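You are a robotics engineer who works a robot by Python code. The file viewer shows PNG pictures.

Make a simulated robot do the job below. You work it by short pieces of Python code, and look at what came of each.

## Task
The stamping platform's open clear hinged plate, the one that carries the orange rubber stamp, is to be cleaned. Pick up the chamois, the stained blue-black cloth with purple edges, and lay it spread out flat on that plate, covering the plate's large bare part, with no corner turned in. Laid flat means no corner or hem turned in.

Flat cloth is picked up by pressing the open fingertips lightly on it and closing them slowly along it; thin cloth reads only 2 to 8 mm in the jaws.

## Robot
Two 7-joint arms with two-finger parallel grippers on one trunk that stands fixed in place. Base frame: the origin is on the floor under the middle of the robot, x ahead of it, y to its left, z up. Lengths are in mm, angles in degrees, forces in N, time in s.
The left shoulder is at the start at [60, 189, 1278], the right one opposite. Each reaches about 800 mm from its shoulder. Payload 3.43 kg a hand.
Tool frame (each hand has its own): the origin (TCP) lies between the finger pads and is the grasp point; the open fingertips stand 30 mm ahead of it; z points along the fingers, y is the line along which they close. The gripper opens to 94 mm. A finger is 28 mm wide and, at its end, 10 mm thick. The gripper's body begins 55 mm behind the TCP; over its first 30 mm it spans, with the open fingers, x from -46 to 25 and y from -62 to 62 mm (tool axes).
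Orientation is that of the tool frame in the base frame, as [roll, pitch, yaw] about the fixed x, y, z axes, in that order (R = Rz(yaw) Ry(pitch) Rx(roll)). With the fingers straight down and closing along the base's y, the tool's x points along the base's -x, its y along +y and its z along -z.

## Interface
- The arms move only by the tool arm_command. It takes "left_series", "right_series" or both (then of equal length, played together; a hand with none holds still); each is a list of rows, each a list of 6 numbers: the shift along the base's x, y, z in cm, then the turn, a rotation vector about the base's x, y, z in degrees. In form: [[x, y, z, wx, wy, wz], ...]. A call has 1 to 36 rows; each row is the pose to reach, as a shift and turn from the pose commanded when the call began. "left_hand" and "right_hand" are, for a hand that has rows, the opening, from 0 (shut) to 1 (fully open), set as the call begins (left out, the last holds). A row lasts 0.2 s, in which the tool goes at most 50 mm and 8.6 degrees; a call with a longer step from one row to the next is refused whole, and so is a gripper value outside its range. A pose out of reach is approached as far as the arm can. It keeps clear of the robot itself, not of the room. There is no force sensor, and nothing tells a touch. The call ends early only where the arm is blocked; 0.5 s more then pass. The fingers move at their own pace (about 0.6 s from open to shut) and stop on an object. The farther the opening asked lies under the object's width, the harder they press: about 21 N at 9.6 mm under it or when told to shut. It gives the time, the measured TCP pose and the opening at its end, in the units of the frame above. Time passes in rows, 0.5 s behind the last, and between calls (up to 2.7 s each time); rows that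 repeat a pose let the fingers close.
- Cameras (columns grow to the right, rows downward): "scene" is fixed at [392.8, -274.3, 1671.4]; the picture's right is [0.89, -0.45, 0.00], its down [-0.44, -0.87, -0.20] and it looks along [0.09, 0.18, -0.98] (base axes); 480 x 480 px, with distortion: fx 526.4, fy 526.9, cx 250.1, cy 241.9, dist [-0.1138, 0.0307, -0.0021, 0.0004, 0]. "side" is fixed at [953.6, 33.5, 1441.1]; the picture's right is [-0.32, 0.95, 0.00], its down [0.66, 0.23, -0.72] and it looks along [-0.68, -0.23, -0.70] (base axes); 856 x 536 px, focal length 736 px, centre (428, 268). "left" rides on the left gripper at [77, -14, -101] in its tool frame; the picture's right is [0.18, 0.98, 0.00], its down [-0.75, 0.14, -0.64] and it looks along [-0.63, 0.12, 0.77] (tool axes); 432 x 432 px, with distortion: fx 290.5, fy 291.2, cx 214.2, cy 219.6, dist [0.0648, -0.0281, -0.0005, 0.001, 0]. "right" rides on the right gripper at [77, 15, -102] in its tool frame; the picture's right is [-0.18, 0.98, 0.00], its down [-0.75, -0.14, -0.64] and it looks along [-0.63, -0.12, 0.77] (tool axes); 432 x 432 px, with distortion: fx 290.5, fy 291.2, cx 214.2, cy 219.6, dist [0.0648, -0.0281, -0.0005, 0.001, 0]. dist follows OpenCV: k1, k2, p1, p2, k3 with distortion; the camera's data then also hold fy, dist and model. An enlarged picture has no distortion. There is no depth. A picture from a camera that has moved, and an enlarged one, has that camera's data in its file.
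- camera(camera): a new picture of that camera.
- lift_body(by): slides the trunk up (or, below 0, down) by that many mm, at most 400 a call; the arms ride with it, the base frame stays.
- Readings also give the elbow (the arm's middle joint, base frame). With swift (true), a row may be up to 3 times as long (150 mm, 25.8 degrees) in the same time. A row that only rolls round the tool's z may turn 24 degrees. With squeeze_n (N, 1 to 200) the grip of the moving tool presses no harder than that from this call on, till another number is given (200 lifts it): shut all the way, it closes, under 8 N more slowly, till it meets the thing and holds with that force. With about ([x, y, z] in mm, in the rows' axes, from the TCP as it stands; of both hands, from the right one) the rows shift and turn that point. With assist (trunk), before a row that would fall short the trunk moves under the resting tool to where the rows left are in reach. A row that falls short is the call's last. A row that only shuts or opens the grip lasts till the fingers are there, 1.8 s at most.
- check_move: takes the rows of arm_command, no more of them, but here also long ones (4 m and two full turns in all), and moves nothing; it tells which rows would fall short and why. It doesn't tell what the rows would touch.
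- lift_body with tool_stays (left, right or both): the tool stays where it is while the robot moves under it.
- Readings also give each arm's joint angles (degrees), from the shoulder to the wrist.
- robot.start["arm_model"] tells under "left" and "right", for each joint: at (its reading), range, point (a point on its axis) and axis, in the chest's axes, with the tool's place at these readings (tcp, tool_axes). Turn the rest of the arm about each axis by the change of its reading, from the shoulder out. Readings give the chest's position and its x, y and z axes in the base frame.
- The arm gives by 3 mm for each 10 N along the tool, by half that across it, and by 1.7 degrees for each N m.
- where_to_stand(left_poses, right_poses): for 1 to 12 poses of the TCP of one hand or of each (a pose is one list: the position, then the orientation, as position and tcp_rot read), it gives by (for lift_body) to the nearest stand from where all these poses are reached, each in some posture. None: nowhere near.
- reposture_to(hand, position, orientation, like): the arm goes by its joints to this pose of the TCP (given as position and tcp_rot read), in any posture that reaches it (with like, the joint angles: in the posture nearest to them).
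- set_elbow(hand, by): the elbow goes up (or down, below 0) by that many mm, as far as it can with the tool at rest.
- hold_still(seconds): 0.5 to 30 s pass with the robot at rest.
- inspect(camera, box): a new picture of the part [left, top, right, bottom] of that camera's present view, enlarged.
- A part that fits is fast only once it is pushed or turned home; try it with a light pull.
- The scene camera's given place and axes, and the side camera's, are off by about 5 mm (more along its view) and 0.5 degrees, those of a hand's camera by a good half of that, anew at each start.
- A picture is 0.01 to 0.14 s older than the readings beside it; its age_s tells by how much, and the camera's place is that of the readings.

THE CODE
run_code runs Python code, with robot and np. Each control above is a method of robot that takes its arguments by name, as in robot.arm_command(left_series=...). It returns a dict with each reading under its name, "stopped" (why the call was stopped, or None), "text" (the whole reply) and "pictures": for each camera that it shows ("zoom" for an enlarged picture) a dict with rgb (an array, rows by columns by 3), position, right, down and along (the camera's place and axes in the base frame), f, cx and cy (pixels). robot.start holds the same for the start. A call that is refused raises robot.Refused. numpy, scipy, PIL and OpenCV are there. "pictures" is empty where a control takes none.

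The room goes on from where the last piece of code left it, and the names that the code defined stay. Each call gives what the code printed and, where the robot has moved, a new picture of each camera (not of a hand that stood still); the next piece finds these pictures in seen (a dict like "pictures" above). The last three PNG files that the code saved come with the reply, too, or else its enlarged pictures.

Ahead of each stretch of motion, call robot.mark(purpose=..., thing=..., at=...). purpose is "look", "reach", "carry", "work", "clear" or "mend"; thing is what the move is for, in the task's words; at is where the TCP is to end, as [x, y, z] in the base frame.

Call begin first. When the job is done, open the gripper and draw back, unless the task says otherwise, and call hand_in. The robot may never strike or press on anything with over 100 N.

Request:
begin()

```text
The code runs in /workdir/runs/start0.
clock: 0.0
left_position: [414.4, 11.4, 997.4]
left_tcp_rot: [179.9, -0.1, 180.0]
left_grip_width: 93.8
left_joint angles: [-26.6, 39.9, 23.3, 94.6, 0.0, 22.1, 26.6]
left_elbow: [291.6, 70.6, 1439.4]
right_position: [356.7, -341.1, 1001.1]
right_tcp_rot: [179.8, -0.2, -179.9]
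right_grip_width: 94.1
right_joint angles: [27.1, 24.5, 40.6, 99.2, 0.0, 15.6, -27.1]
right_elbow: [259.8, -291.7, 1456.9]
trunk travel left (down, up): [-850.0, 140.0]
chest position: [2.0, -2.4, 1277.5]
chest axes: [[1.0, -0.0002, -0.0017], [0.0002, 1.0, 0.0011], [0.0017, -0.0011, 1.0]]
at 0 s; pictures: scene, right, left, side
```

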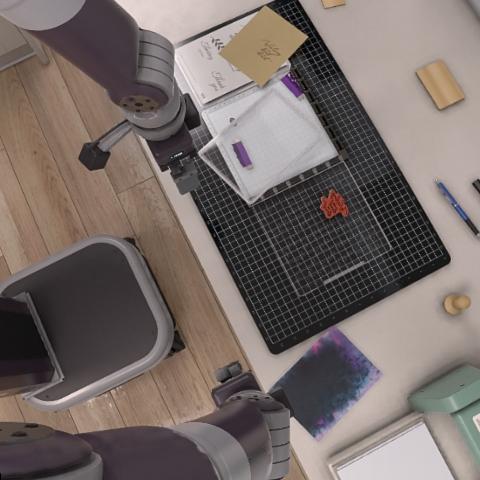

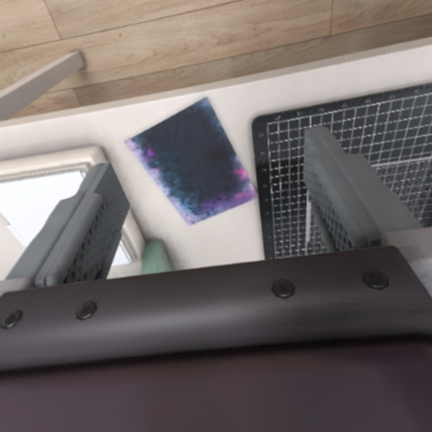

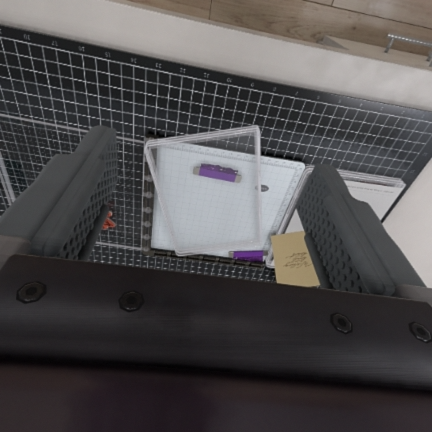

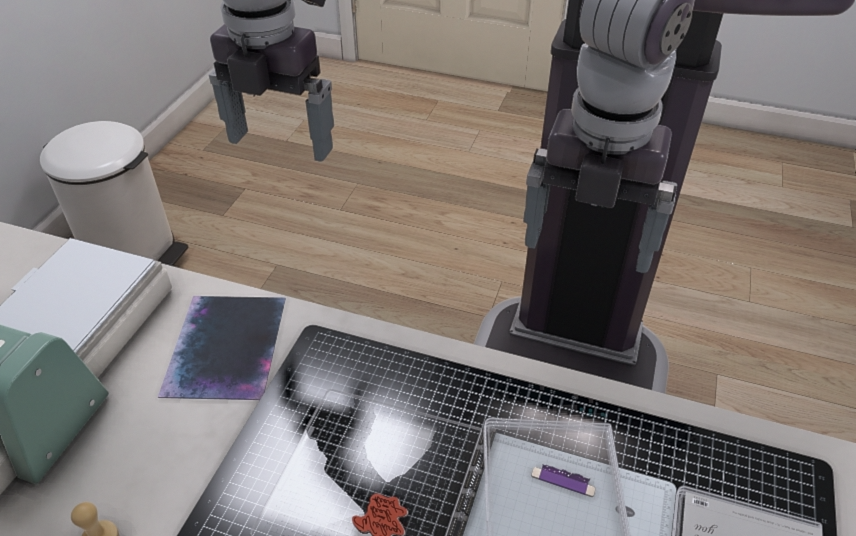

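```python
import pprint
from PIL import Image
print({k:(v if k not in('pictures',) else None) for k,v in robot.start.items()})
for c,p in robot.start['pictures'].items():
    print(c,{k:v for k,v in p.items() if k!='rgb'})
z1=robot.inspect(camera='scene',box=[230,140,420,330])
z2=robot.inspect(camera='scene',box=[255,310,395,450])
z3=robot.inspect(camera='side',box=[140,280,520,536])
for z in (z1,z2,z3):
    print(z['text']); print({k:v for k,v in z['pictures']['zoom'].items() if k!='rgb'}, z['pictures']['zoom']['rgb'].shape)
```

```text
{'stopped': None, 'text': 'clock: 0.0\nleft_position: [414.4, 11.4, 997.4]\nleft_tcp_rot: [179.9, -0.1, 180.0]\nleft_grip_width: 93.8\nleft_joint angles: [-26.6, 39.9, 23.3, 94.6, 0.0, 22.1, 26.6]\nleft_elbow: [291.6, 70.6, 1439.4]\nright_position: [356.7, -341.1, 1001.1]\nright_tcp_rot: [179.8, -0.2, -179.9]\nright_grip_width: 94.1\nright_joint angles: [27.1, 24.5, 40.6, 99.2, 0.0, 15.6, -27.1]\nright_elbow: [259.8, -291.7, 1456.9]\ntrunk travel left (down, up): [-850.0, 140.0]\nchest position: [2.0, -2.4, 1277.5]\nchest axes: [[1.0, -0.0002, -0.0017], [0.0002, 1.0, 0.0011], [0.0017, -0.0011, 1.0]]', 'clock': 0.0, 'left_position': [414.4, 11.4, 997.4], 'left_tcp_rot': [179.9, -0.1, 180.0], 'left_grip_width': 93.8, 'left_joint angles': [-26.6, 39.9, 23.3, 94.6, 0.0, 22.1, 26.6], 'left_elbow': [291.6, 70.6, 1439.4], 'right_position': [356.7, -341.1, 1001.1], 'right_tcp_rot': [179.8, -0.2, -179.9], 'right_grip_width': 94.1, 'right_joint angles': [27.1, 24.5, 40.6, 99.2, 0.0, 15.6, -27.1], 'right_elbow': [259.8, -291.7, 1456.9], 'trunk travel left (down, up)': [-850.0, 140.0], 'chest position': [2.0, -2.4, 1277.5], 'chest axes': [[1.0, -0.0002, -0.0017], [0.0002, 1.0, 0.0011], [0.0017, -0.0011, 1.0]], 'pictures': None, 'arm_model': {'left':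 {'at': [-26.57, 39.95, 23.29, 94.59, -0.03, 22.14, 26.58], 'range': [[-129.0, 129.0], [-18.0, 155.0], [-26.0, 95.0], [2.0, 147.0], [-164.0, 164.0], [-115.0, 55.0], [-172.0, 172.0]], 'point': [[58.0, 190.1, -99.7], [57.9, 190.2, 0.3], [148.8, 144.7, 122.2], [289.5, 74.4, 163.0], [347.6, 45.4, 96.1], [409.9, 14.1, -74.1], [410.1, 14.1, -144.1]], 'axis': [[-0.0017, 0.0011, 1.0], [0.4473, 0.8944, -0.0002], [0.4473, 0.8944, -0.0002], [0.4473, 0.8944, -0.0002], [-0.339, 0.1698, 0.9253], [0.4477, 0.8942, 0.0], [-0.0022, 0.0011, 1.0]], 'slides': [False, False, False, False, False, False, False], 'tcp': [410.4, 13.9, -279.1], 'tool_axes': [[-1.0, 0.0003, -0.0022], [0.0003, 1.0, -0.0011], [0.0022, -0.0011, -1.0]]}, 'right': {'at': [27.05, 24.48, 40.65, 99.23, 0.04, 15.61, -27.08], 'range': [[-129.0, 129.0], [-18.0, 155.0], [-26.0, 95.0], [2.0, 147.0], [-164.0, 164.0], [-115.0, 55.0], [-172.0, 172.0]], 'point': [[58.0, -187.6, -99.3], [57.9, -187.5, 0.7], [116.2, -217.2, 145.3], [257.4, -289.3, 180.9], [308.1, -315.2, 107.1], [352.6, -338.0, -70.0], [352.7, -338.0, -140.0]], 'axis': [[0.0017, -0.0011, -1.0], [0.4548, 0.8906, -0.0002], [0.4548, 0.8906, -0.0002], [0.4548, 0.8906, -0.0002], [0.2418, -0.1237, -0.9624], [0.4554, 0.8903, 0.0], [0.0024, -0.0012, -1.0]], 'slides': [False, False, False, False, False, False, False], 'tcp': [353.0, -338.2, -274.9], 'tool_axes': [[-1.0, 0.0002, -0.0024], [0.0002, 1.0, -0.0012], [0.0024, -0.0012, -1.0]]}}}
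scene {'position': array([ 392.8, -274.3, 1671.4]), 'right': array([ 0.8914, -0.4532,  0.    ]), 'down': array([-0.4439, -0.8729, -0.2023]), 'along': array([ 0.0917,  0.1804, -0.9793]), 'f': 526.4, 'cx': 250.1, 'cy': 241.9, 'fy': 526.9, 'dist': array([-0.1138,  0.0307, -0.0021,  0.0004,  0.    ]), 'model': 'radial', 'age_s': 0.064}
right {'position': array([ 279.2, -325.9, 1102.5]), 'right': array([1.840e-01, 9.829e-01, 7.000e-04]), 'down': array([ 0.7551, -0.1418,  0.6402]), 'along': array([ 0.6294, -0.1172, -0.7682]), 'f': 290.5, 'cx': 214.2, 'cy': 219.6, 'fy': 291.2, 'dist': array([ 0.0648, -0.0281, -0.0005,  0.001 ,  0.    ]), 'model': 'radial', 'age_s': 0.05}
left {'position': array([ 336.5,   -2. , 1098.6]), 'right': array([-0.1847,  0.9828,  0.0012]), 'down': array([0.7543, 0.1409, 0.6412]), 'along': array([ 0.63  ,  0.1194, -0.7674]), 'f': 290.5, 'cx': 214.2, 'cy': 219.6, 'fy': 291.2, 'dist': array([ 0.0648, -0.0281, -0.0005,  0.001 ,  0.    ]), 'model': 'radial', 'age_s': 0.043}
side {'position': array([ 953.6,   33.5, 1441.1]), 'right': array([-0.3247,  0.9458,  0.    ]), 'down': array([ 0.658 ,  0.2259, -0.7183]), 'along': array([-0.6794, -0.2332, -0.6957]), 'f': 736.3, 'cx': 428.0, 'cy': 268.0, 'age_s': 0.044}
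2.49 times; it has an f, cx and cy of its own
{'position': array([ 392.8, -274.3, 1671.4]), 'right': array([ 0.8914, -0.4532,  0.    ]), 'down': array([-0.4439, -0.8729, -0.2023]), 'along': array([ 0.0917,  0.1804, -0.9793]), 'f': 1311.3, 'cx': 50.1, 'cy': 256.8, 'age_s': 0.064} (480, 480, 3)
3.29 times; it has an f, cx and cy of its own
{'position': array([ 392.8, -274.3, 1671.4]), 'right': array([ 0.8914, -0.4532,  0.    ]), 'down': array([-0.4439, -0.8729, -0.2023]), 'along': array([ 0.0917,  0.1804, -0.9793]), 'f': 1732.8, 'cx': -13.4, 'cy': -224.8, 'age_s': 0.064} (480, 480, 3)
2.09 times; it has an f, cx and cy of its own
{'position': array([ 953.6,   33.5, 1441.1]), 'right': array([-0.3247,  0.9458,  0.    ]), 'down': array([ 0.658 ,  0.2259, -0.7183]), 'along': array([-0.6794, -0.2332, -0.6957]), 'f': 1541.7, 'cx': 633.2, 'cy': -25.1, 'age_s': 0.044} (536, 856, 3)
at 0 s; pictures: 002_zoom.png, 003_zoom.png, 004_zoom.png
```

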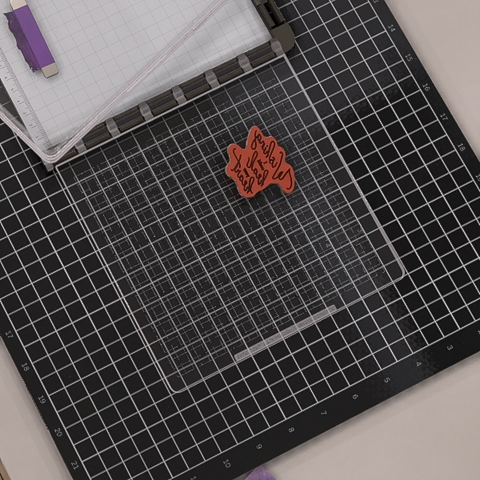

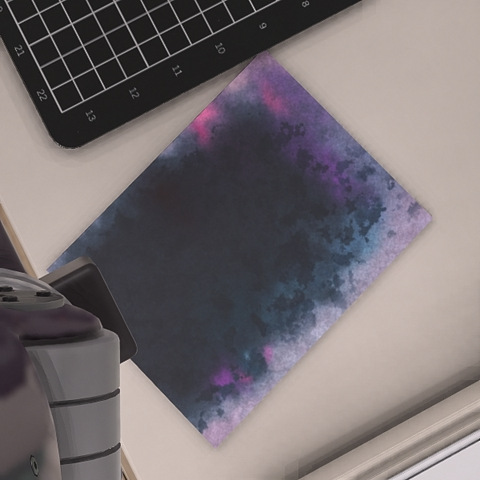

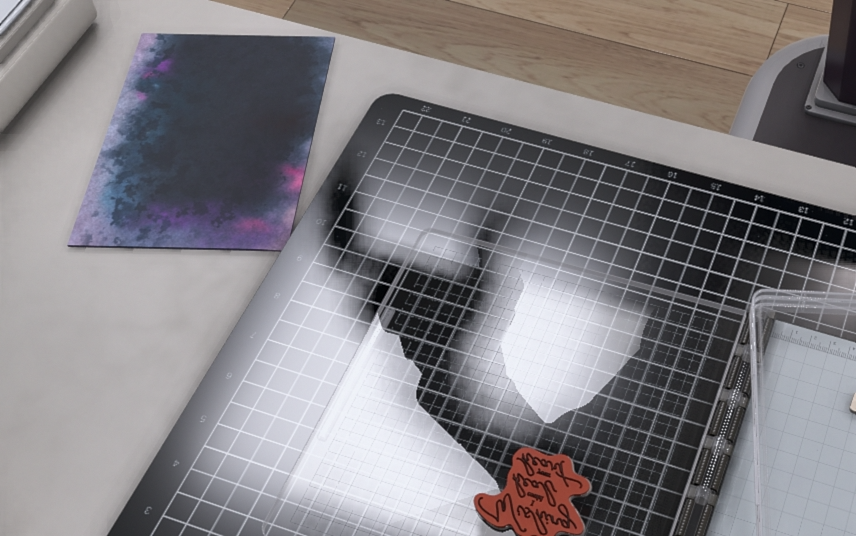

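```python
import cv2
def ray(p,uv):
    u,v=uv
    if 'dist' in p and p.get('dist') is not None:
        K=np.array([[p['f'],0,p['cx']],[0,p.get('fy',p['f']),p['cy']],[0,0,1]])
        x,y=cv2.undistortPoints(np.array([[[u,v]]],float),K,np.array(p['dist']))[0,0]
    else:
        x,y=(u-p['cx'])/p['f'],(v-p['cy'])/p['f']
    d=np.array(p['along'])+x*np.array(p['right'])+y*np.array(p['down'])
    return np.array(p['position'],float),d/np.linalg.norm(d)
def onz(p,uv,z):
    o,d=ray(p,uv); return o+d*(z-o[2])/d[2]
def tri(*obs):
    A=np.zeros((3,3));b=np.zeros(3);R=[]
    for p,uv in obs:
        o,d=ray(p,uv);M=np.eye(3)-np.outer(d,d);A+=M;b+=M@o;R.append((o,M))
    X=np.linalg.solve(A,b)
    return X,[round(float(np.linalg.norm(M@(X-o))),1) for o,M in R]
def proj(p,X):
    d=np.array(X,float)-p['position']
    x,y,z=d@p['right'],d@p['down'],d@p['along']
    x/=z;y/=z
    if p.get('dist') is not None:
        k1,k2,p1,p2,k3=p['dist'];r=x*x+y*y;s=1+k1*r+k2*r*r+k3*r**3
        x,y=x*s+2*p1*x*y+p2*(r+2*x*x),y*s+p1*(r+2*y*y)+2*p2*x*y
    return np.array([p['cx']+p['f']*x,p['cy']+p.get('fy',p['f'])*y])
np.set_printoptions(precision=1,suppress=True)
Z1,Z2,Z3=[z['pictures']['zoom'] for z in (z1,z2,z3)]
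S=robot.start['pictures']
print('A',tri((Z2,(266,50)),(Z3,(283,250))), tri((Z2,(266,50)),(Z3,(283,250)),(S['right'],(257,197))))
print('B',tri((Z2,(433,216)),(Z3,(68,246))), tri((Z2,(433,216)),(Z3,(68,246)),(S['right'],(190,224))))
print('C',tri((Z2,(216,447)),(Z3,(142,33))), tri((Z2,(216,447)),(Z3,(142,33)),(S['right'],(125,142))))
print('D',tri((Z2,(46,272)),(Z3,(335,37))), tri((Z2,(46,272)),(Z3,(335,37)),(S['right'],(207,97))))
z4=robot.inspect(camera='right',box=[100,70,290,260])
z5=robot.inspect(camera='left',box=[0,80,200,280])
z6=robot.inspect(camera='side',box=[280,370,520,536])
Z4,Z5,Z6=[z['pictures']['zoom'] for z in (z4,z5,z6)]
```

```text
A (array([ 544.2, -304.9,  752.4]), [2.7, 2.7]) (array([ 542.3, -307.2,  746.2]), [4.7, 2.8, 2.8])
B (array([ 580. , -417.4,  752. ]), [2.1, 2.1]) (array([ 577.9, -420.3,  744.8]), [4.3, 3.2, 3.0])
C (array([ 426.8, -466. ,  751.6]), [2.4, 2.4]) (array([ 424. , -468.8,  746.4]), [4.1, 2.8, 2.8])
D (array([ 389.7, -352.4,  750. ]), [2.6, 2.6]) (array([ 387.7, -353.7,  746.6]), [3.3, 2.8, 1.8])
at 0 s; pictures: 005_zoom.png, 006_zoom.png, 007_zoom.png
```

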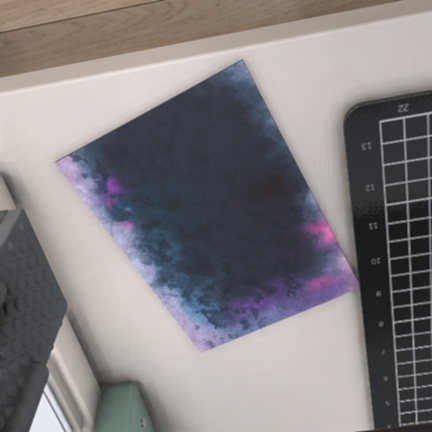

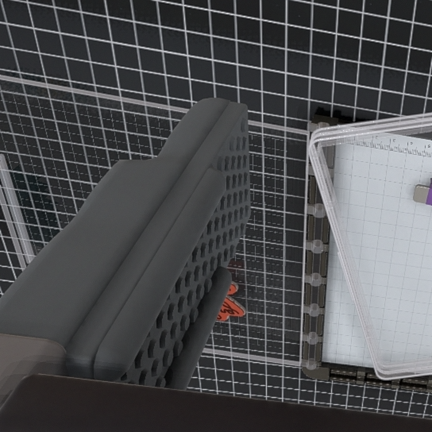

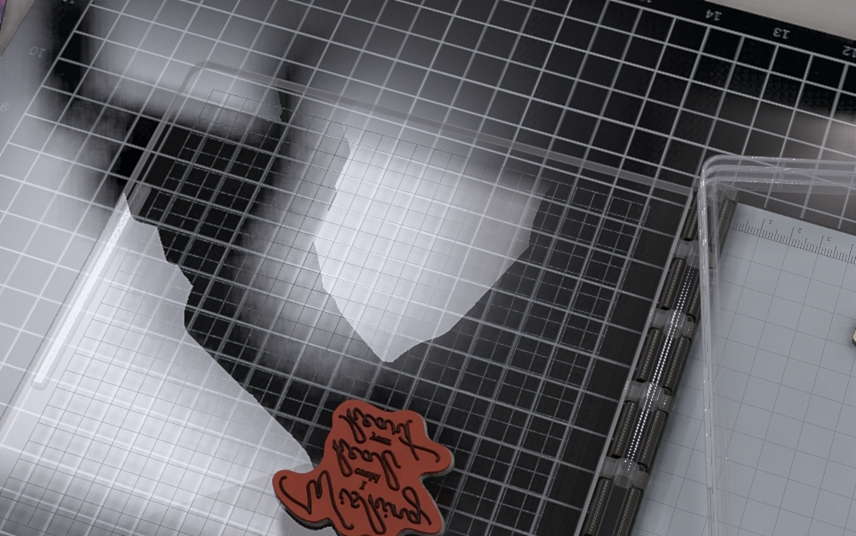

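```python
def zoom(c,box):
    return robot.inspect(camera=c,box=box)['pictures']['zoom']
Za=zoom('scene',[275,235,355,315])
Zb=zoom('scene',[325,200,405,280])
Zc=zoom('scene',[290,150,370,230])
for i,Z in enumerate((Za,Zb,Zc)):
    Image.fromarray(Z['rgb']).resize((960,960),Image.BICUBIC).save(f'a{i}.png')
```

```text
at 0 s; pictures: a0.png, a1.png, a2.png
```

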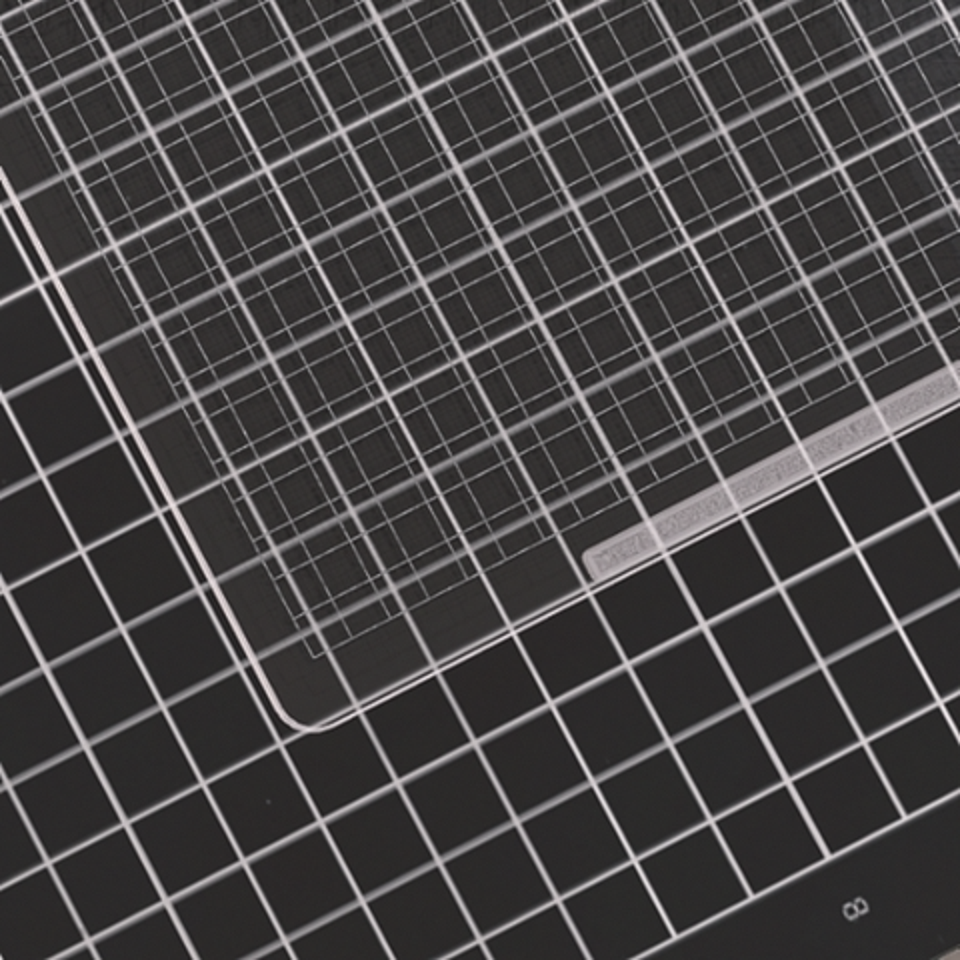

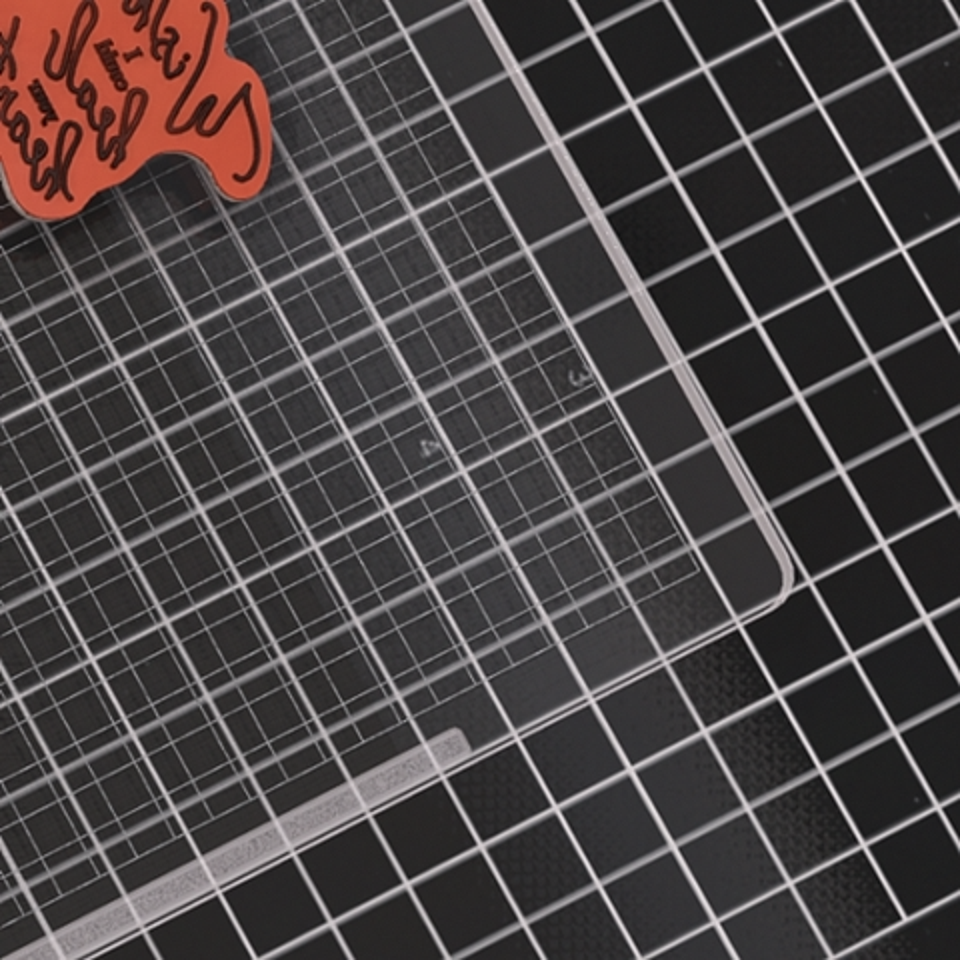

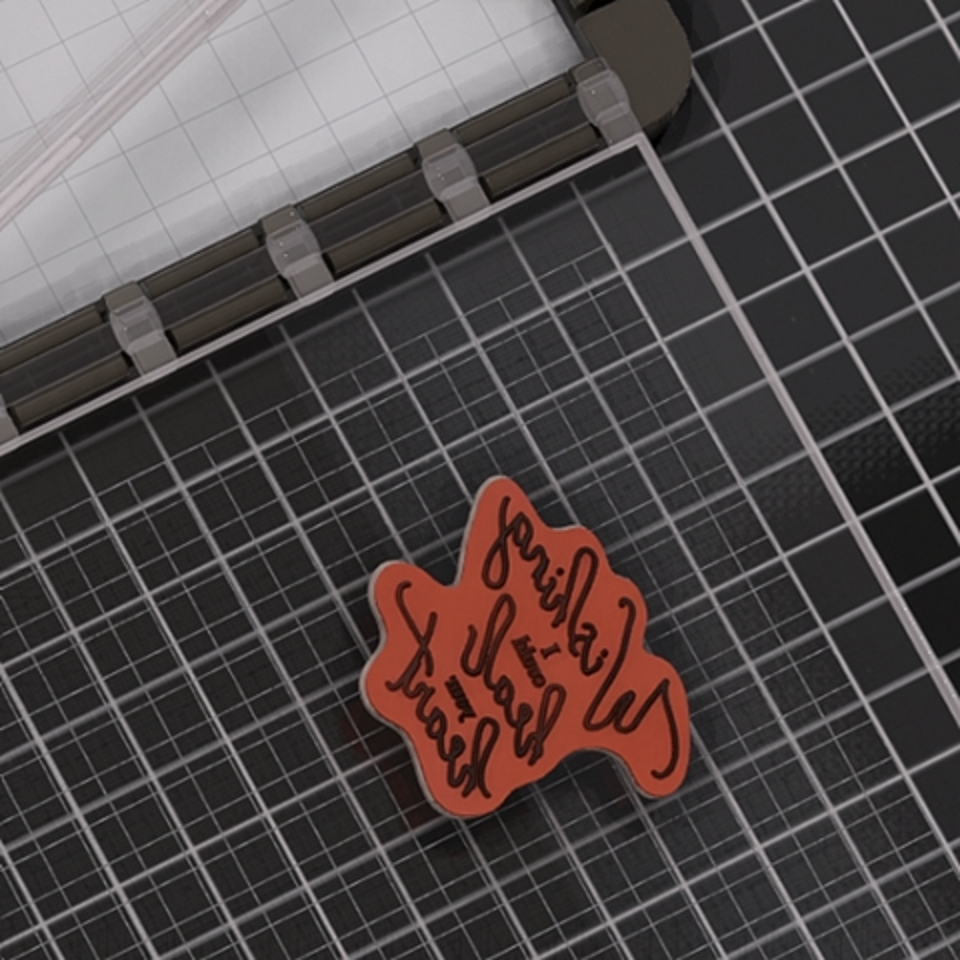

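```python
h=lambda u,v:((u+.5)/2-.5,(v+.5)/2-.5)
print('plate near free corner',tri((Za,h(297,727)),(Z6,(198,63))))
print('grid corner',tri((Za,h(314,657)),(Z6,(213,90))))
print('handle near',tri((Za,h(590,565)),(Z6,(141,187))))
print('handle far',tri((Zb,h(462,739)),(Z6,(39,385))))
print('stamp W tip',tri((Zc,h(660,776)),(Z6,(282,483))))
print('stamp k',tri((Zc,h(488,796)),(Z6,(348,408))))
print('stamp t',tri((Zc,h(408,583)),(Z6,(437,456))))
print('mat grid corner',tri((Z2,(61,113)),(Z3,(404,110))),tri((Z2,(61,113)),(Z3,(404,110)),(Z4,(380,121))))
for z in (752,762):
  print(z)
  for n,Z,uv in [('nf',Za,h(293,741)),('ff',Zb,h(806,592)),('fh',Zc,h(641,138)),('nh',Z1,(66,168)),('st near',Zc,h(360,685)),('st near2',Zc,h(440,808)),('st3',Zc,h(470,820)),('st4',Zc,h(665,798)),('st5',Zc,h(372,575)),('st6',Zc,h(500,475))]:
    print(n,onz(Z,uv,z))
Zd=zoom('scene',[215,150,295,230])
Ze=zoom('side',[440,390,580,480])
Zf=zoom('side',[150,280,310,410])
for i,Z in enumerate((Zd,Ze,Zf)):
    Image.fromarray(Z['rgb']).save(f'a{i}.png')
```

```text
plate near free corner (array([ 512.9, -233.4,  762.4]), [3.0, 3.0])
grid corner (array([ 520.1, -225.1,  759.6]), [2.6, 2.6])
handle near (array([ 563.1, -231.9,  758. ]), [3.1, 3.1])
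handle far (array([ 641.5, -231. ,  759.7]), [1.9, 1.9])
stamp W tip (array([ 651.3, -142.9,  769.9]), [2.3, 2.3])
stamp k (array([ 625.1, -133.4,  774.4]), [0.8, 0.8])
stamp t (array([ 630.6, -100.8,  775.3]), [2.3, 2.3])
mat grid corner (array([ 433.2, -284.8,  754.2]), [2.5, 2.5]) (array([ 431.2, -286.1,  750.1]), [3.6, 2.7, 1.9])
752
nf [ 511.3 -231.9  752. ]
ff [ 699.9 -232.9  752. ]
fh [702.4 -47.4 752. ]
nh [519.  -51.5 752. ]
st near [ 621.5 -105.   752. ]
st near2 [ 623.1 -127.5  752. ]
st3 [ 626.2 -131.2  752. ]
st4 [ 654.3 -141.6  752. ]
st5 [631.4 -90.5 752. ]
st6 [656.6 -85.4 752. ]
762
nf [ 510.  -232.4  762. ]
ff [ 696.6 -233.4  762. ]
fh [699.  -49.9 762. ]
nh [517.7 -53.9 762. ]
st near [ 619.  -106.8  762. ]
st near2 [ 620.6 -129.1  762. ]
st3 [ 623.7 -132.8  762. ]
st4 [ 651.4 -143.1  762. ]
st5 [628.8 -92.5 762. ]
st6 [653.7 -87.4 762. ]
at 0 s; pictures: a0.png, a1.png, a2.png
```

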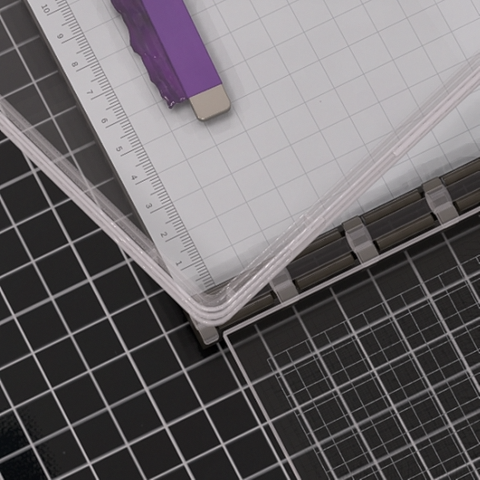

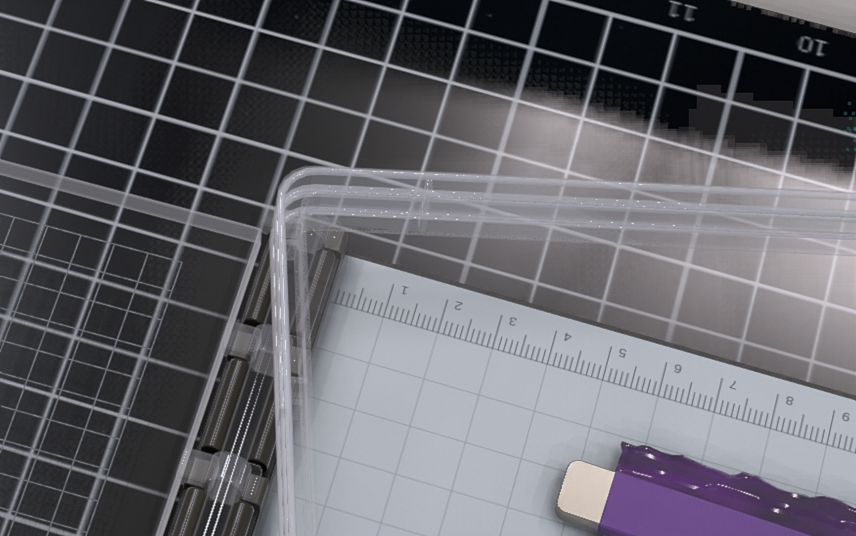

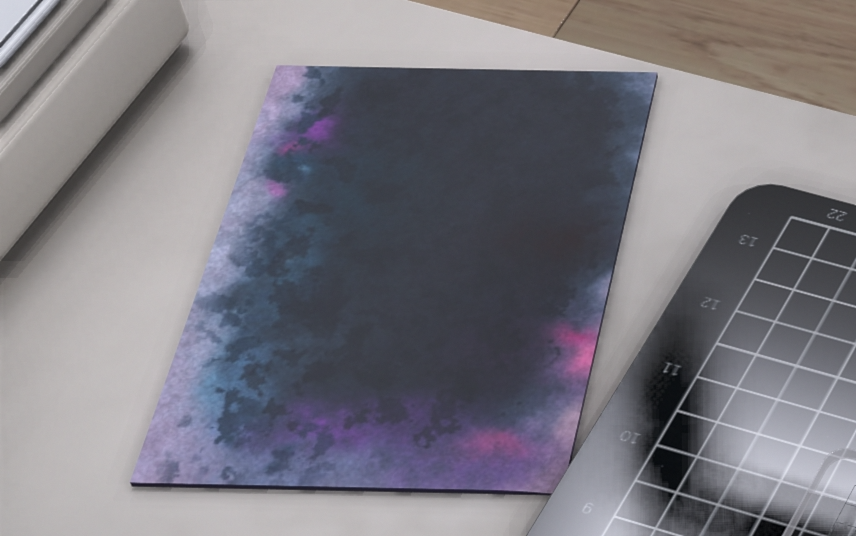

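```python
def projN(p,X):
    d=np.asarray(X,float)-p['position']
    x,y,z=d@p['right'],d@p['down'],d@p['along']
    x=x/z;y=y/z
    if p.get('dist') is not None:
        k1,k2,p1,p2,k3=p['dist'];r=x*x+y*y;s=1+k1*r+k2*r*r+k3*r**3
        x,y=x*s+2*p1*x*y+p2*(r+2*x*x),y*s+p1*(r+2*y*y)+2*p2*x*y
    return np.stack([p['cx']+p['f']*x,p['cy']+p.get('fy',p['f'])*y],-1)
def rect(p,z,x0=350,x1=750,y0=-520,y1=20,s=2,grid=50):
    # top view: up = +x, left = +y
    xs=x1-np.arange(int((x1-x0)*s))/s; ys=y1-np.arange(int((y1-y0)*s))/s
    X,Y=np.meshgrid(xs,ys,indexing='ij')
    Zz=z(X,Y) if callable(z) else np.full_like(X,z)
    uv=projN(p,np.stack([X,Y,Zz],-1)).astype(np.float32)
    im=cv2.remap(np.ascontiguousarray(p['rgb']),uv[...,0],uv[...,1],cv2.INTER_CUBIC)
    if grid:
        for x in range(int(np.ceil(x0/grid))*grid,int(x1),grid):
            r=int((x1-x)*s); cv2.line(im,(0,r),(12,r),(0,255,0),1); cv2.putText(im,str(x),(14,r+4),0,.4,(0,255,0))
            for y in range(int(np.ceil(y0/grid))*grid,int(y1),grid):
                c=int((y1-y)*s); cv2.drawMarker(im,(c,r),(0,255,0),cv2.MARKER_CROSS,7)
        for y in range(int(np.ceil(y0/grid))*grid,int(y1),grid):
            c=int((y1-y)*s); cv2.putText(im,str(y),(c-14,12),0,.4,(0,255,0))
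    return im
Zbig=zoom('scene',[190,150,460,460])
Image.fromarray(rect(Zbig,752)).save('a0.png')
Image.fromarray(rect(S['side'],752)).save('a1.png')
Image.fromarray(rect(S['right'],750)).save('a2.png')
print('hinge near corner',tri((Zd,(222,333)),(Ze,(262,234))), tri((Zd,(222,333)),(Ze,(262,234)),(Z5,(309,130))))
print('plate grid corner hinge side',tri((Zd,(266,357)),(Ze,(182,263))))
```

```text
hinge near corner (array([511.5, -53.7, 769.3]), [3.1, 3.1]) (array([508.5, -54.5, 763.6]), [5.5, 2.9, 3.9])
plate grid corner hinge side (array([520.3, -65.8, 766.7]), [3.4, 3.4])
at 0 s; pictures: a0.png, a1.png, a2.png
```

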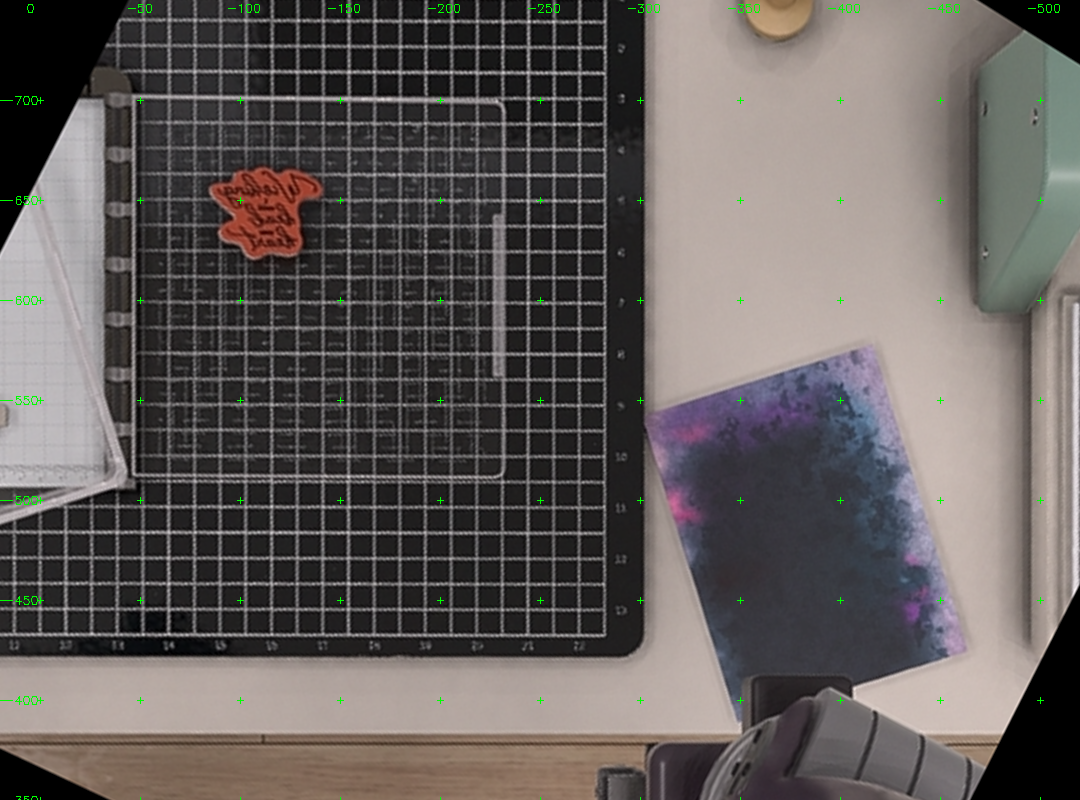

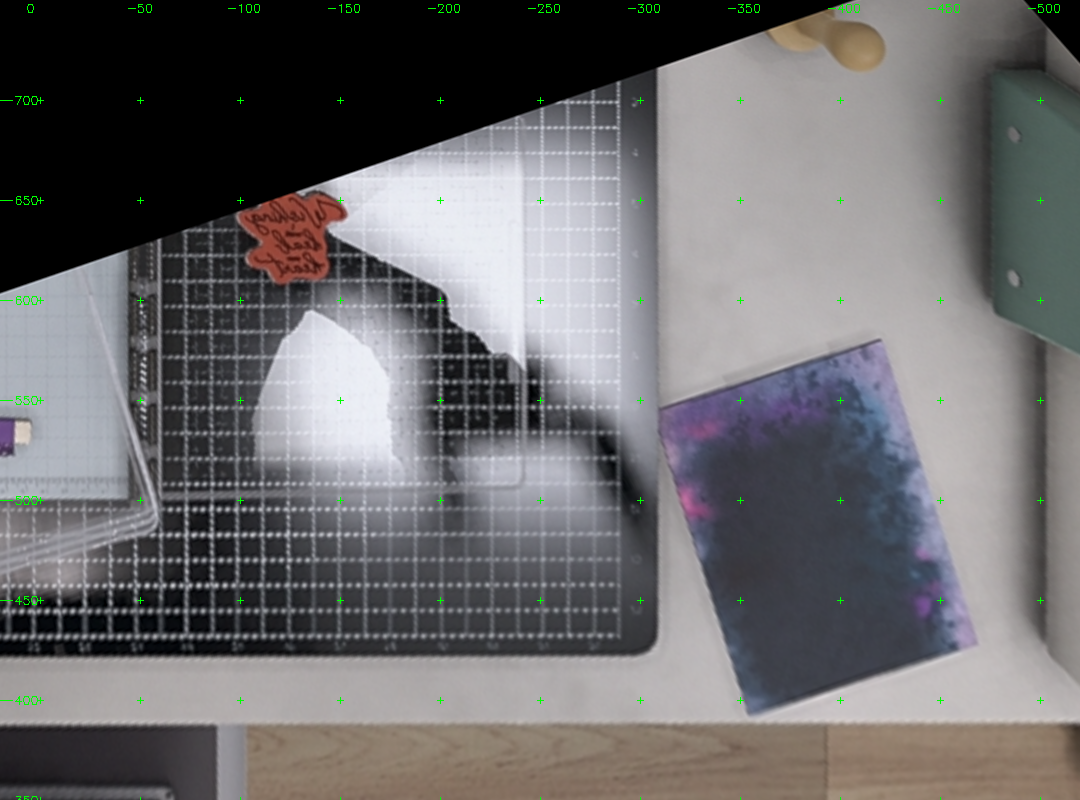

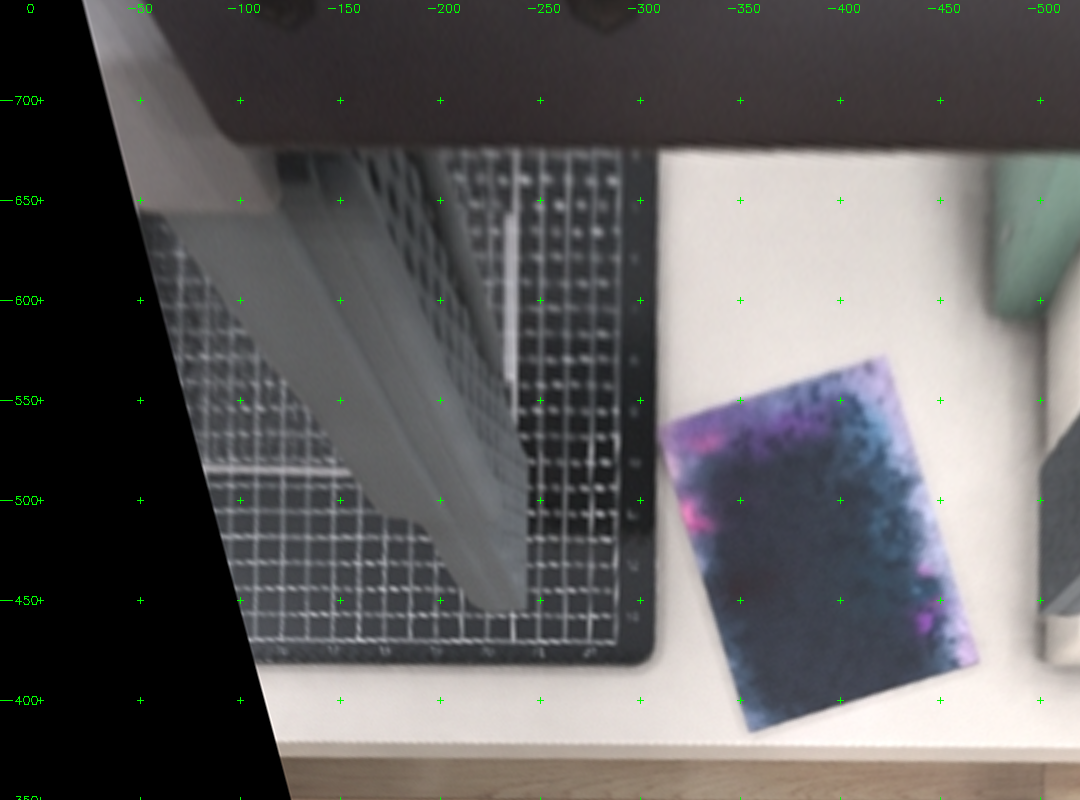

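```python
from scipy.optimize import least_squares
from scipy.spatial.transform import Rotation as Rot
from scipy import ndimage as ndi
def gridpts(p,z,c0,sp=(12.8,12.8),ni=26,nj=44,ok=lambda x,y:True):
    s=4;x0,x1,y0,y1=400,800,-320,300
    im=rect(p,z,x0,x1,y0,y1,s,0).astype(float).mean(2)
    valid=ndi.minimum_filter(im,41)>1
    rx=-ndi.gaussian_filter(im,(3,12),order=(2,0)); ry=-ndi.gaussian_filter(im,(12,3),order=(0,2))
    A=np.array([[sp[0],0,c0[0]],[0,sp[1],c0[1]]],float)
    for rad in (5,10,18,30,60):
        out=[]
        for i in range(1,min(ni,rad)):
            for j in range(1,min(nj,rad)):
                x,y=A@[i,j,1]
                if not ok(x,y): continue
                r=int(round((x1-x)*s));c=int(round((y1-y)*s));w=12
                if not(w<r<im.shape[0]-w-1 and w<c<im.shape[1]-w-1) or not valid[r,c]: continue
                a=rx[r-w:r+w+1,c];b=ry[r,c-w:c+w+1]
                ia,ib=a.argmax(),b.argmax()
                if min(ia,ib)==0 or max(ia,ib)==2*w or a[ia]<.25 or b[ib]<.25: continue
                f=lambda a,k:k+.5*(a[k-1]-a[k+1])/(a[k-1]-2*a[k]+a[k+1])
                out.append((i,j,x1-(r-w+f(a,ia))/s,y1-(c-w+f(b,ib))/s))
        out=np.array(out)
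        if len(out)<8: continue
        M=np.c_[out[:,:2],np.ones(len(out))];keep=np.ones(len(out),bool)
        for _ in range(4):
            A=np.linalg.lstsq(M[keep],out[keep,2:],rcond=None)[0].T
            e=np.linalg.norm(M@A.T-out[:,2:],axis=1);keep=e<max(1.0,2*np.median(e))
    out=out[keep]
    print(len(out),np.round(A,2).tolist(),np.median(e))
    return out[:,:2],np.c_[out[:,2:],np.full(len(out),z)]
okm=lambda x,y:(x<492 or y<-245 or (x>720 and y<-40)) and y<150
Zs=zoom('side',[170,300,560,536]); Zr=zoom('right',[245,80,432,267]); 
G={}
G['scene']=gridpts(Zbig,752,(433,-282.5),ok=okm)
G['side']=gridpts(S['side'],752,(432,-289.5),ok=okm)
G['right']=gridpts(Zr,750,(429,-288),ok=okm)
Image.fromarray(rect(S['left'],750,y0=-320,y1=300)).save('a0.png')
Image.fromarray(rect(S['side'],752,y0=-320,y1=300)).save('a1.png')
Image.fromarray(rect(S['scene'],752,y0=-320,y1=300)).save('a2.png')
```

```text
194 [[12.8, 0.03, 432.3], [-0.02, 12.84, -282.22]] 0.13223686305608678
161 [[12.7, -0.03, 432.49], [0.02, 12.73, -289.54]] 0.13712754023162357
93 [[12.84, 0.09, 429.53], [-0.09, 12.87, -287.45]] 0.039990124883627264
at 0 s; pictures: a0.png, a1.png, a2.png
```

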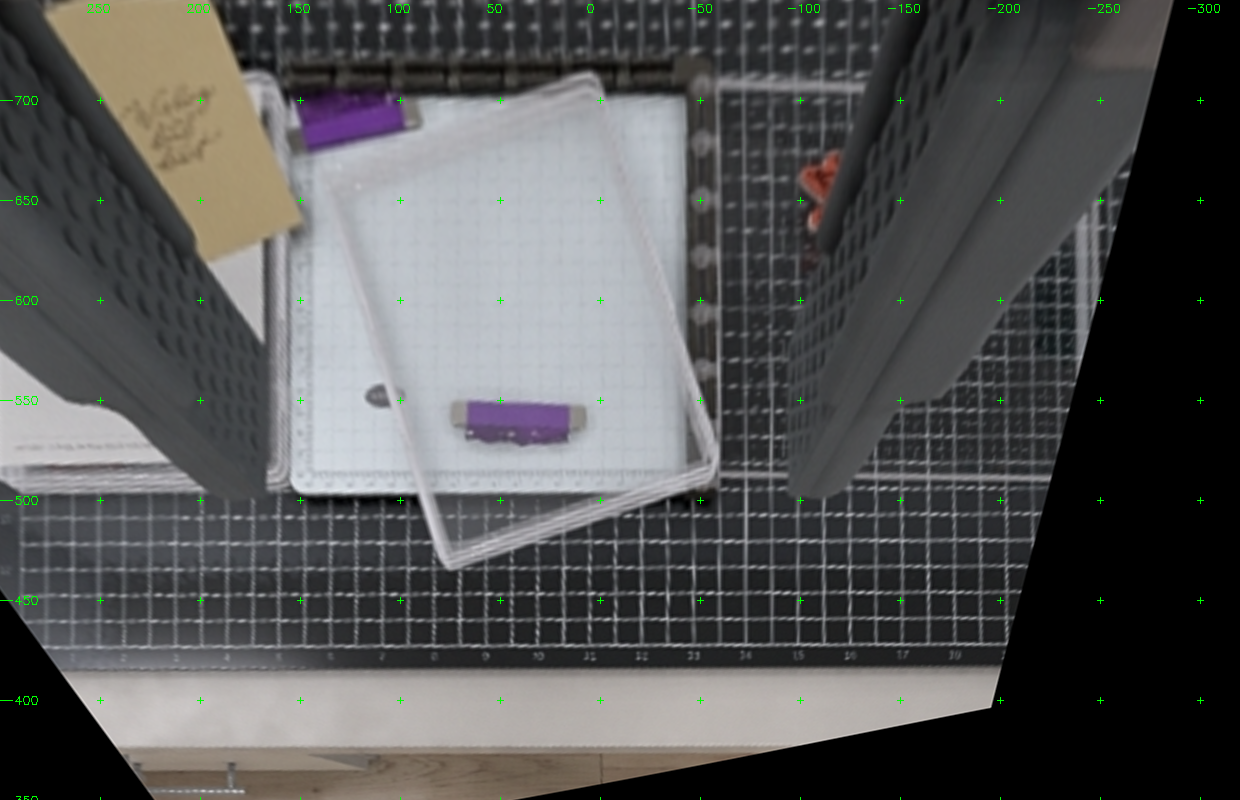

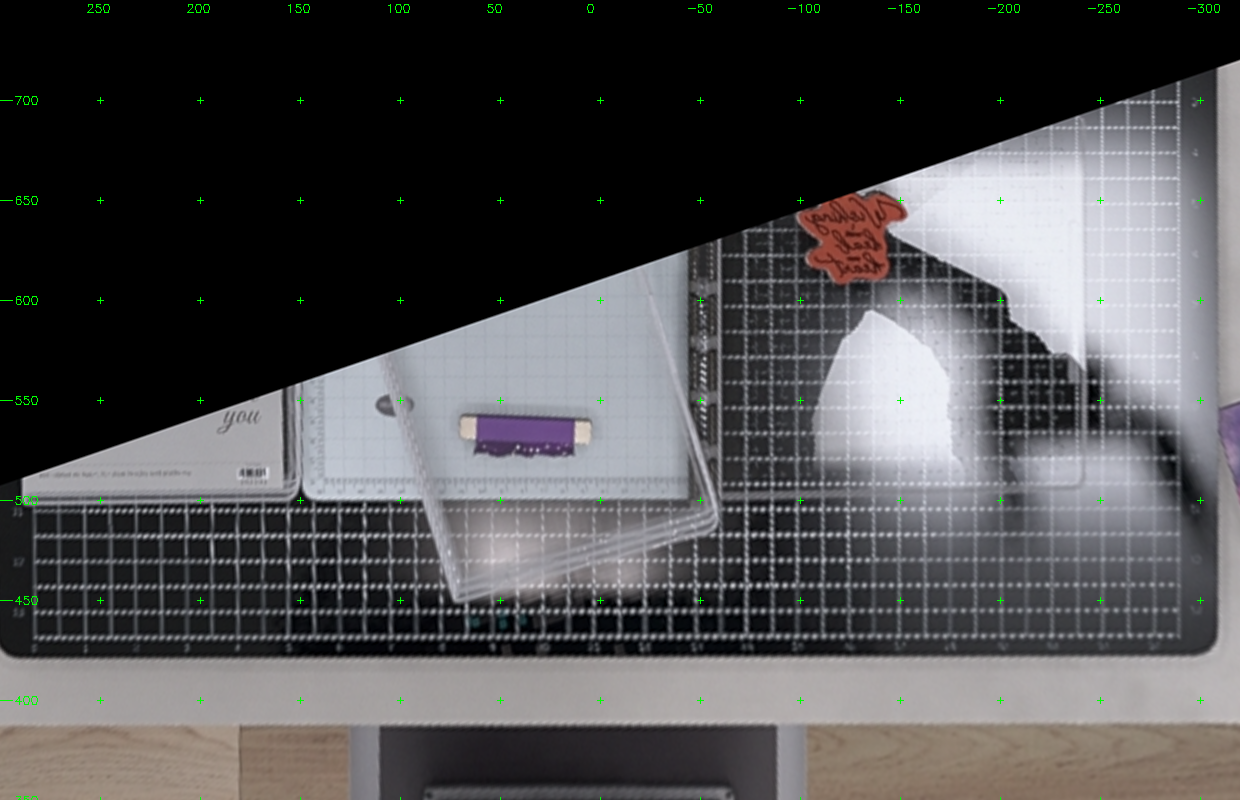

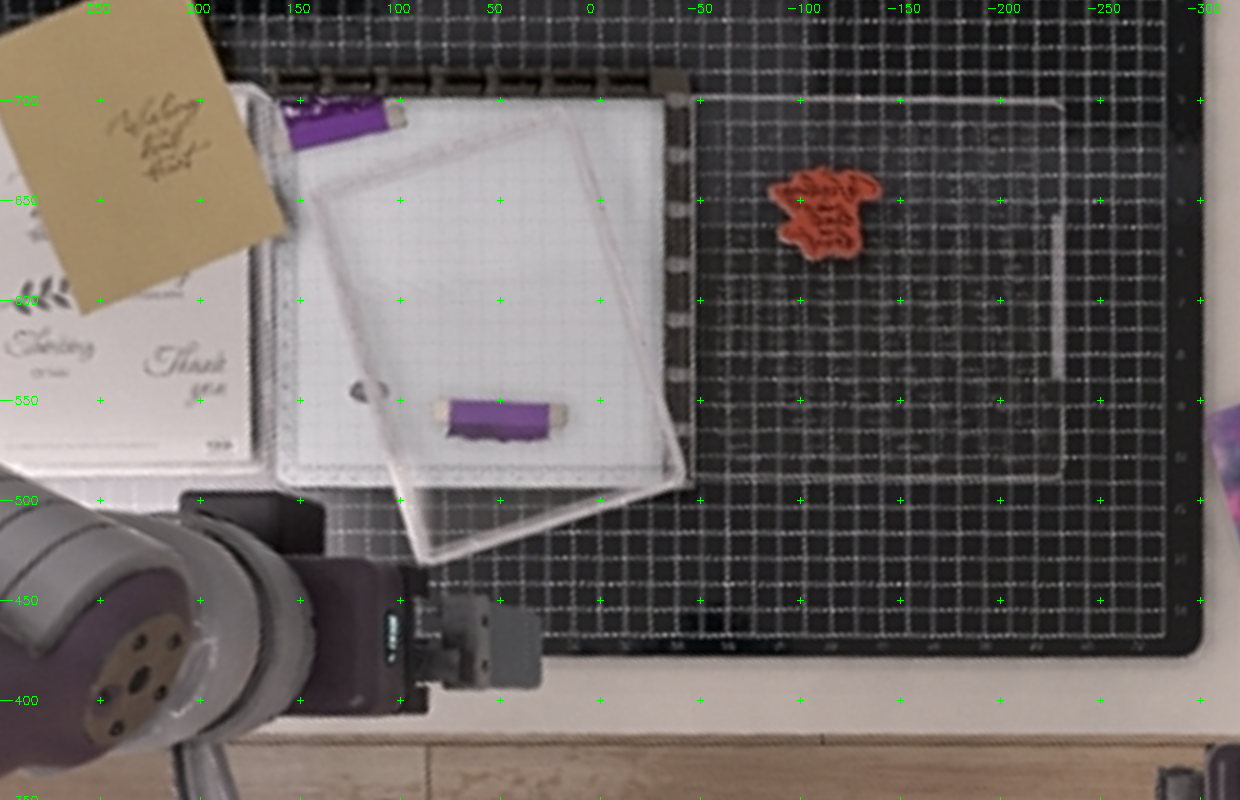

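```python
def gridpts2(p,z,c0,sp,ok):
    # same, without growing from the corner
    s=4;x0,x1,y0,y1=400,800,-320,300
    im=rect(p,z,x0,x1,y0,y1,s,0).astype(float).mean(2)
    rx=-ndi.gaussian_filter(im,(3,12),order=(2,0)); ry=-ndi.gaussian_filter(im,(12,3),order=(0,2))
    A=np.array([[sp[0],0,c0[0]],[0,sp[1],c0[1]]],float)
    for it in range(2):
        out=[]
        for i in range(1,26):
            for j in range(1,44):
                x,y=A@[i,j,1]
                if not ok(x,y): continue
                r=int(round((x1-x)*s));c=int(round((y1-y)*s));w=12
                a=rx[r-w:r+w+1,c];b=ry[r,c-w:c+w+1]
                ia,ib=a.argmax(),b.argmax()
                if min(ia,ib)==0 or max(ia,ib)==2*w or a[ia]<.25 or b[ib]<.25: continue
                f=lambda a,k:k+.5*(a[k-1]-a[k+1])/(a[k-1]-2*a[k]+a[k+1])
                out.append((i,j,x1-(r-w+f(a,ia))/s,y1-(c-w+f(b,ib))/s))
        out=np.array(out);M=np.c_[out[:,:2],np.ones(len(out))];keep=np.ones(len(out),bool)
        for _ in range(4):
            A=np.linalg.lstsq(M[keep],out[keep,2:],rcond=None)[0].T
            e=np.linalg.norm(M@A.T-out[:,2:],axis=1);keep=e<max(1.0,2*np.median(e))
    out=out[keep];print(len(out),np.round(A,2).tolist(),np.median(e))
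    return out[:,:2],np.c_[out[:,2:],np.full(len(out),z)]
G['left']=gridpts2(S['left'],750,(427,-294),(12.9,12.97),lambda x,y:(x<470 and -170<y<230) or (x<497 and (y<-70 and y>-170 or 110<y<230)))
cams=['scene','side','right','left']
UV={c:projN(S[c],G[c][1]) for c in cams}
def corr(p,d):
    # d: shift and turn in the camera's own axes
    B=np.stack([p['right'],p['down'],p['along']],1)
    q=dict(p); q['position']=p['position']+B@d[:3]
    B2=B@Rot.from_rotvec(np.radians(d[3:])).as_matrix()
    q['right'],q['down'],q['along']=B2.T
    return q
sig={'scene':[3,3,5,.3,.3,.3],'side':[3,3,5,.3,.3,.3],'right':[1.7,1.7,2.5,.18,.18,.18],'left':[1.7,1.7,2.5,.18,.18,.18]}
def matpts(m,ij):
    a=np.radians(m[3]);R=np.array([[np.cos(a),-np.sin(a)],[np.sin(a),np.cos(a)]])
    return np.c_[(ij*m[4])@R.T+m[:2],np.full(len(ij),m[2])]
def res(x,ss):
    m=x[:5];r=[[(m[4]-12.7)/ss]]
    for k,c in enumerate(cams):
        d=x[5+6*k:11+6*k];r.append(d/np.array(sig[c]))
        r.append(((projN(corr(S[c],d),matpts(m,G[c][0]))-UV[c])/0.4).ravel())
    return np.concatenate(r)
for ss in (1,0.002):
    sol=least_squares(res,np.r_[431,-287,752,0,12.7,np.zeros(24)],args=(ss,),loss='soft_l1',f_scale=2)
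    cov=np.linalg.inv(sol.jac.T@sol.jac)
    print(np.round(sol.x[:5],3).tolist(),np.round(np.sqrt(np.diag(cov))[:5],3).tolist(),sol.cost)
    print(np.round(sol.x[5:].reshape(4,6),2).tolist())
D={c:sol.x[5+6*k:11+6*k] for k,c in enumerate(cams)}
MAT=sol.x[:5]
sc=lambda Z:corr(Z,D['scene']); sd=lambda Z:corr(Z,D['side']); rt=lambda Z:corr(Z,D['right']); lf=lambda Z:corr(Z,D['left'])
print('A',tri((sc(Z2),(266,50)),(rt(Z4),(358,288))))
print('B',tri((sc(Z2),(433,216)),(sd(Zf),(131,483)),(rt(Z4),(203,352))))
print('C',tri((sc(Z2),(216,447)),(sd(Zf),(276,66)),(rt(Z4),(55,162))))
print('D',tri((sc(Z2),(46,272)),(sd(Zf),(657,72)),(rt(Z4),(243,59))))
print('grid corner free',tri((sc(Za),h(314,657)),(sd(Z6),(213,90))))
print('grid corner hinge',tri((sc(Zd),(266,357)),(sd(Ze),(182,263))))
print('hinge near corner',tri((sc(Zd),(222,333)),(sd(Ze),(262,234)),(lf(Z5),(309,130))))
print('near free corner',tri((sc(Za),h(297,727)),(sd(Z6),(198,63))))
print('handle near',tri((sc(Za),h(590,565)),(sd(Z6),(141,187))))
print('handle far',tri((sc(Zb),h(462,739)),(sd(Z6),(39,385))))
print('stamp k',tri((sc(Zc),h(488,796)),(sd(Z6),(348,408))))
print('stamp t',tri((sc(Zc),h(408,583)),(sd(Z6),(437,456))))
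```

```text
127 [[12.93, -0.05, 428.81], [-0.03, 12.97, -293.19]] 0.21236660046886519
[428.496, -287.241, 753.988, -0.053, 12.766] [1.479, 1.324, 2.35, 0.121, 0.058] 36.83228531387234
[[-5.68, -0.23, 0.13, -0.42, 0.28, -0.08], [-0.71, -0.34, -3.14, 0.21, 0.29, 0.05], [0.07, 0.33, -0.96, -0.13, 0.16, -0.27], [-0.76, 0.06, 2.96, -0.19, 0.11, 0.31]]
[428.134, -286.545, 756.093, -0.053, 12.7] [1.451, 1.23, 1.481, 0.121, 0.002] 37.49705897796149
[[-6.02, -0.23, 2.8, -0.42, 0.28, -0.08], [-0.71, -1.41, 0.2, 0.22, 0.3, 0.05], [0.84, 0.6, -0.96, -0.14, 0.19, -0.26], [-1.49, 0.18, 2.66, -0.2, 0.1, 0.31]]
A (array([ 538.4, -307. ,  752.4]), [0.1, 0.1])
B (array([ 574.1, -419. ,  752.6]), [0.9, 0.3, 0.7])
C (array([ 421.1, -467.7,  752.2]), [0.7, 0.5, 0.3])
D (array([ 384.5, -353.2,  752.3]), [1.2, 0.5, 0.8])
grid corner free (array([ 514.3, -227.1,  758.7]), [0.4, 0.4])
grid corner hinge (array([514.5, -67.6, 764.4]), [0.1, 0.1])
hinge near corner (array([505.5, -55.4, 766.3]), [0.6, 0.3, 0.3])
near free corner (array([ 507.1, -235.4,  761.7]), [0.1, 0.1])
handle near (array([ 557.4, -234. ,  756.7]), [0.2, 0.2])
handle far (array([ 635.9, -233.3,  757.9]), [0.7, 0.7])
stamp k (array([ 619.4, -135.5,  771.9]), [2.0, 2.0])
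stamp t (array([ 625. , -102.8,  772.3]), [0.5, 0.5])
at 0 s; pictures: none, as the robot has not moved
```

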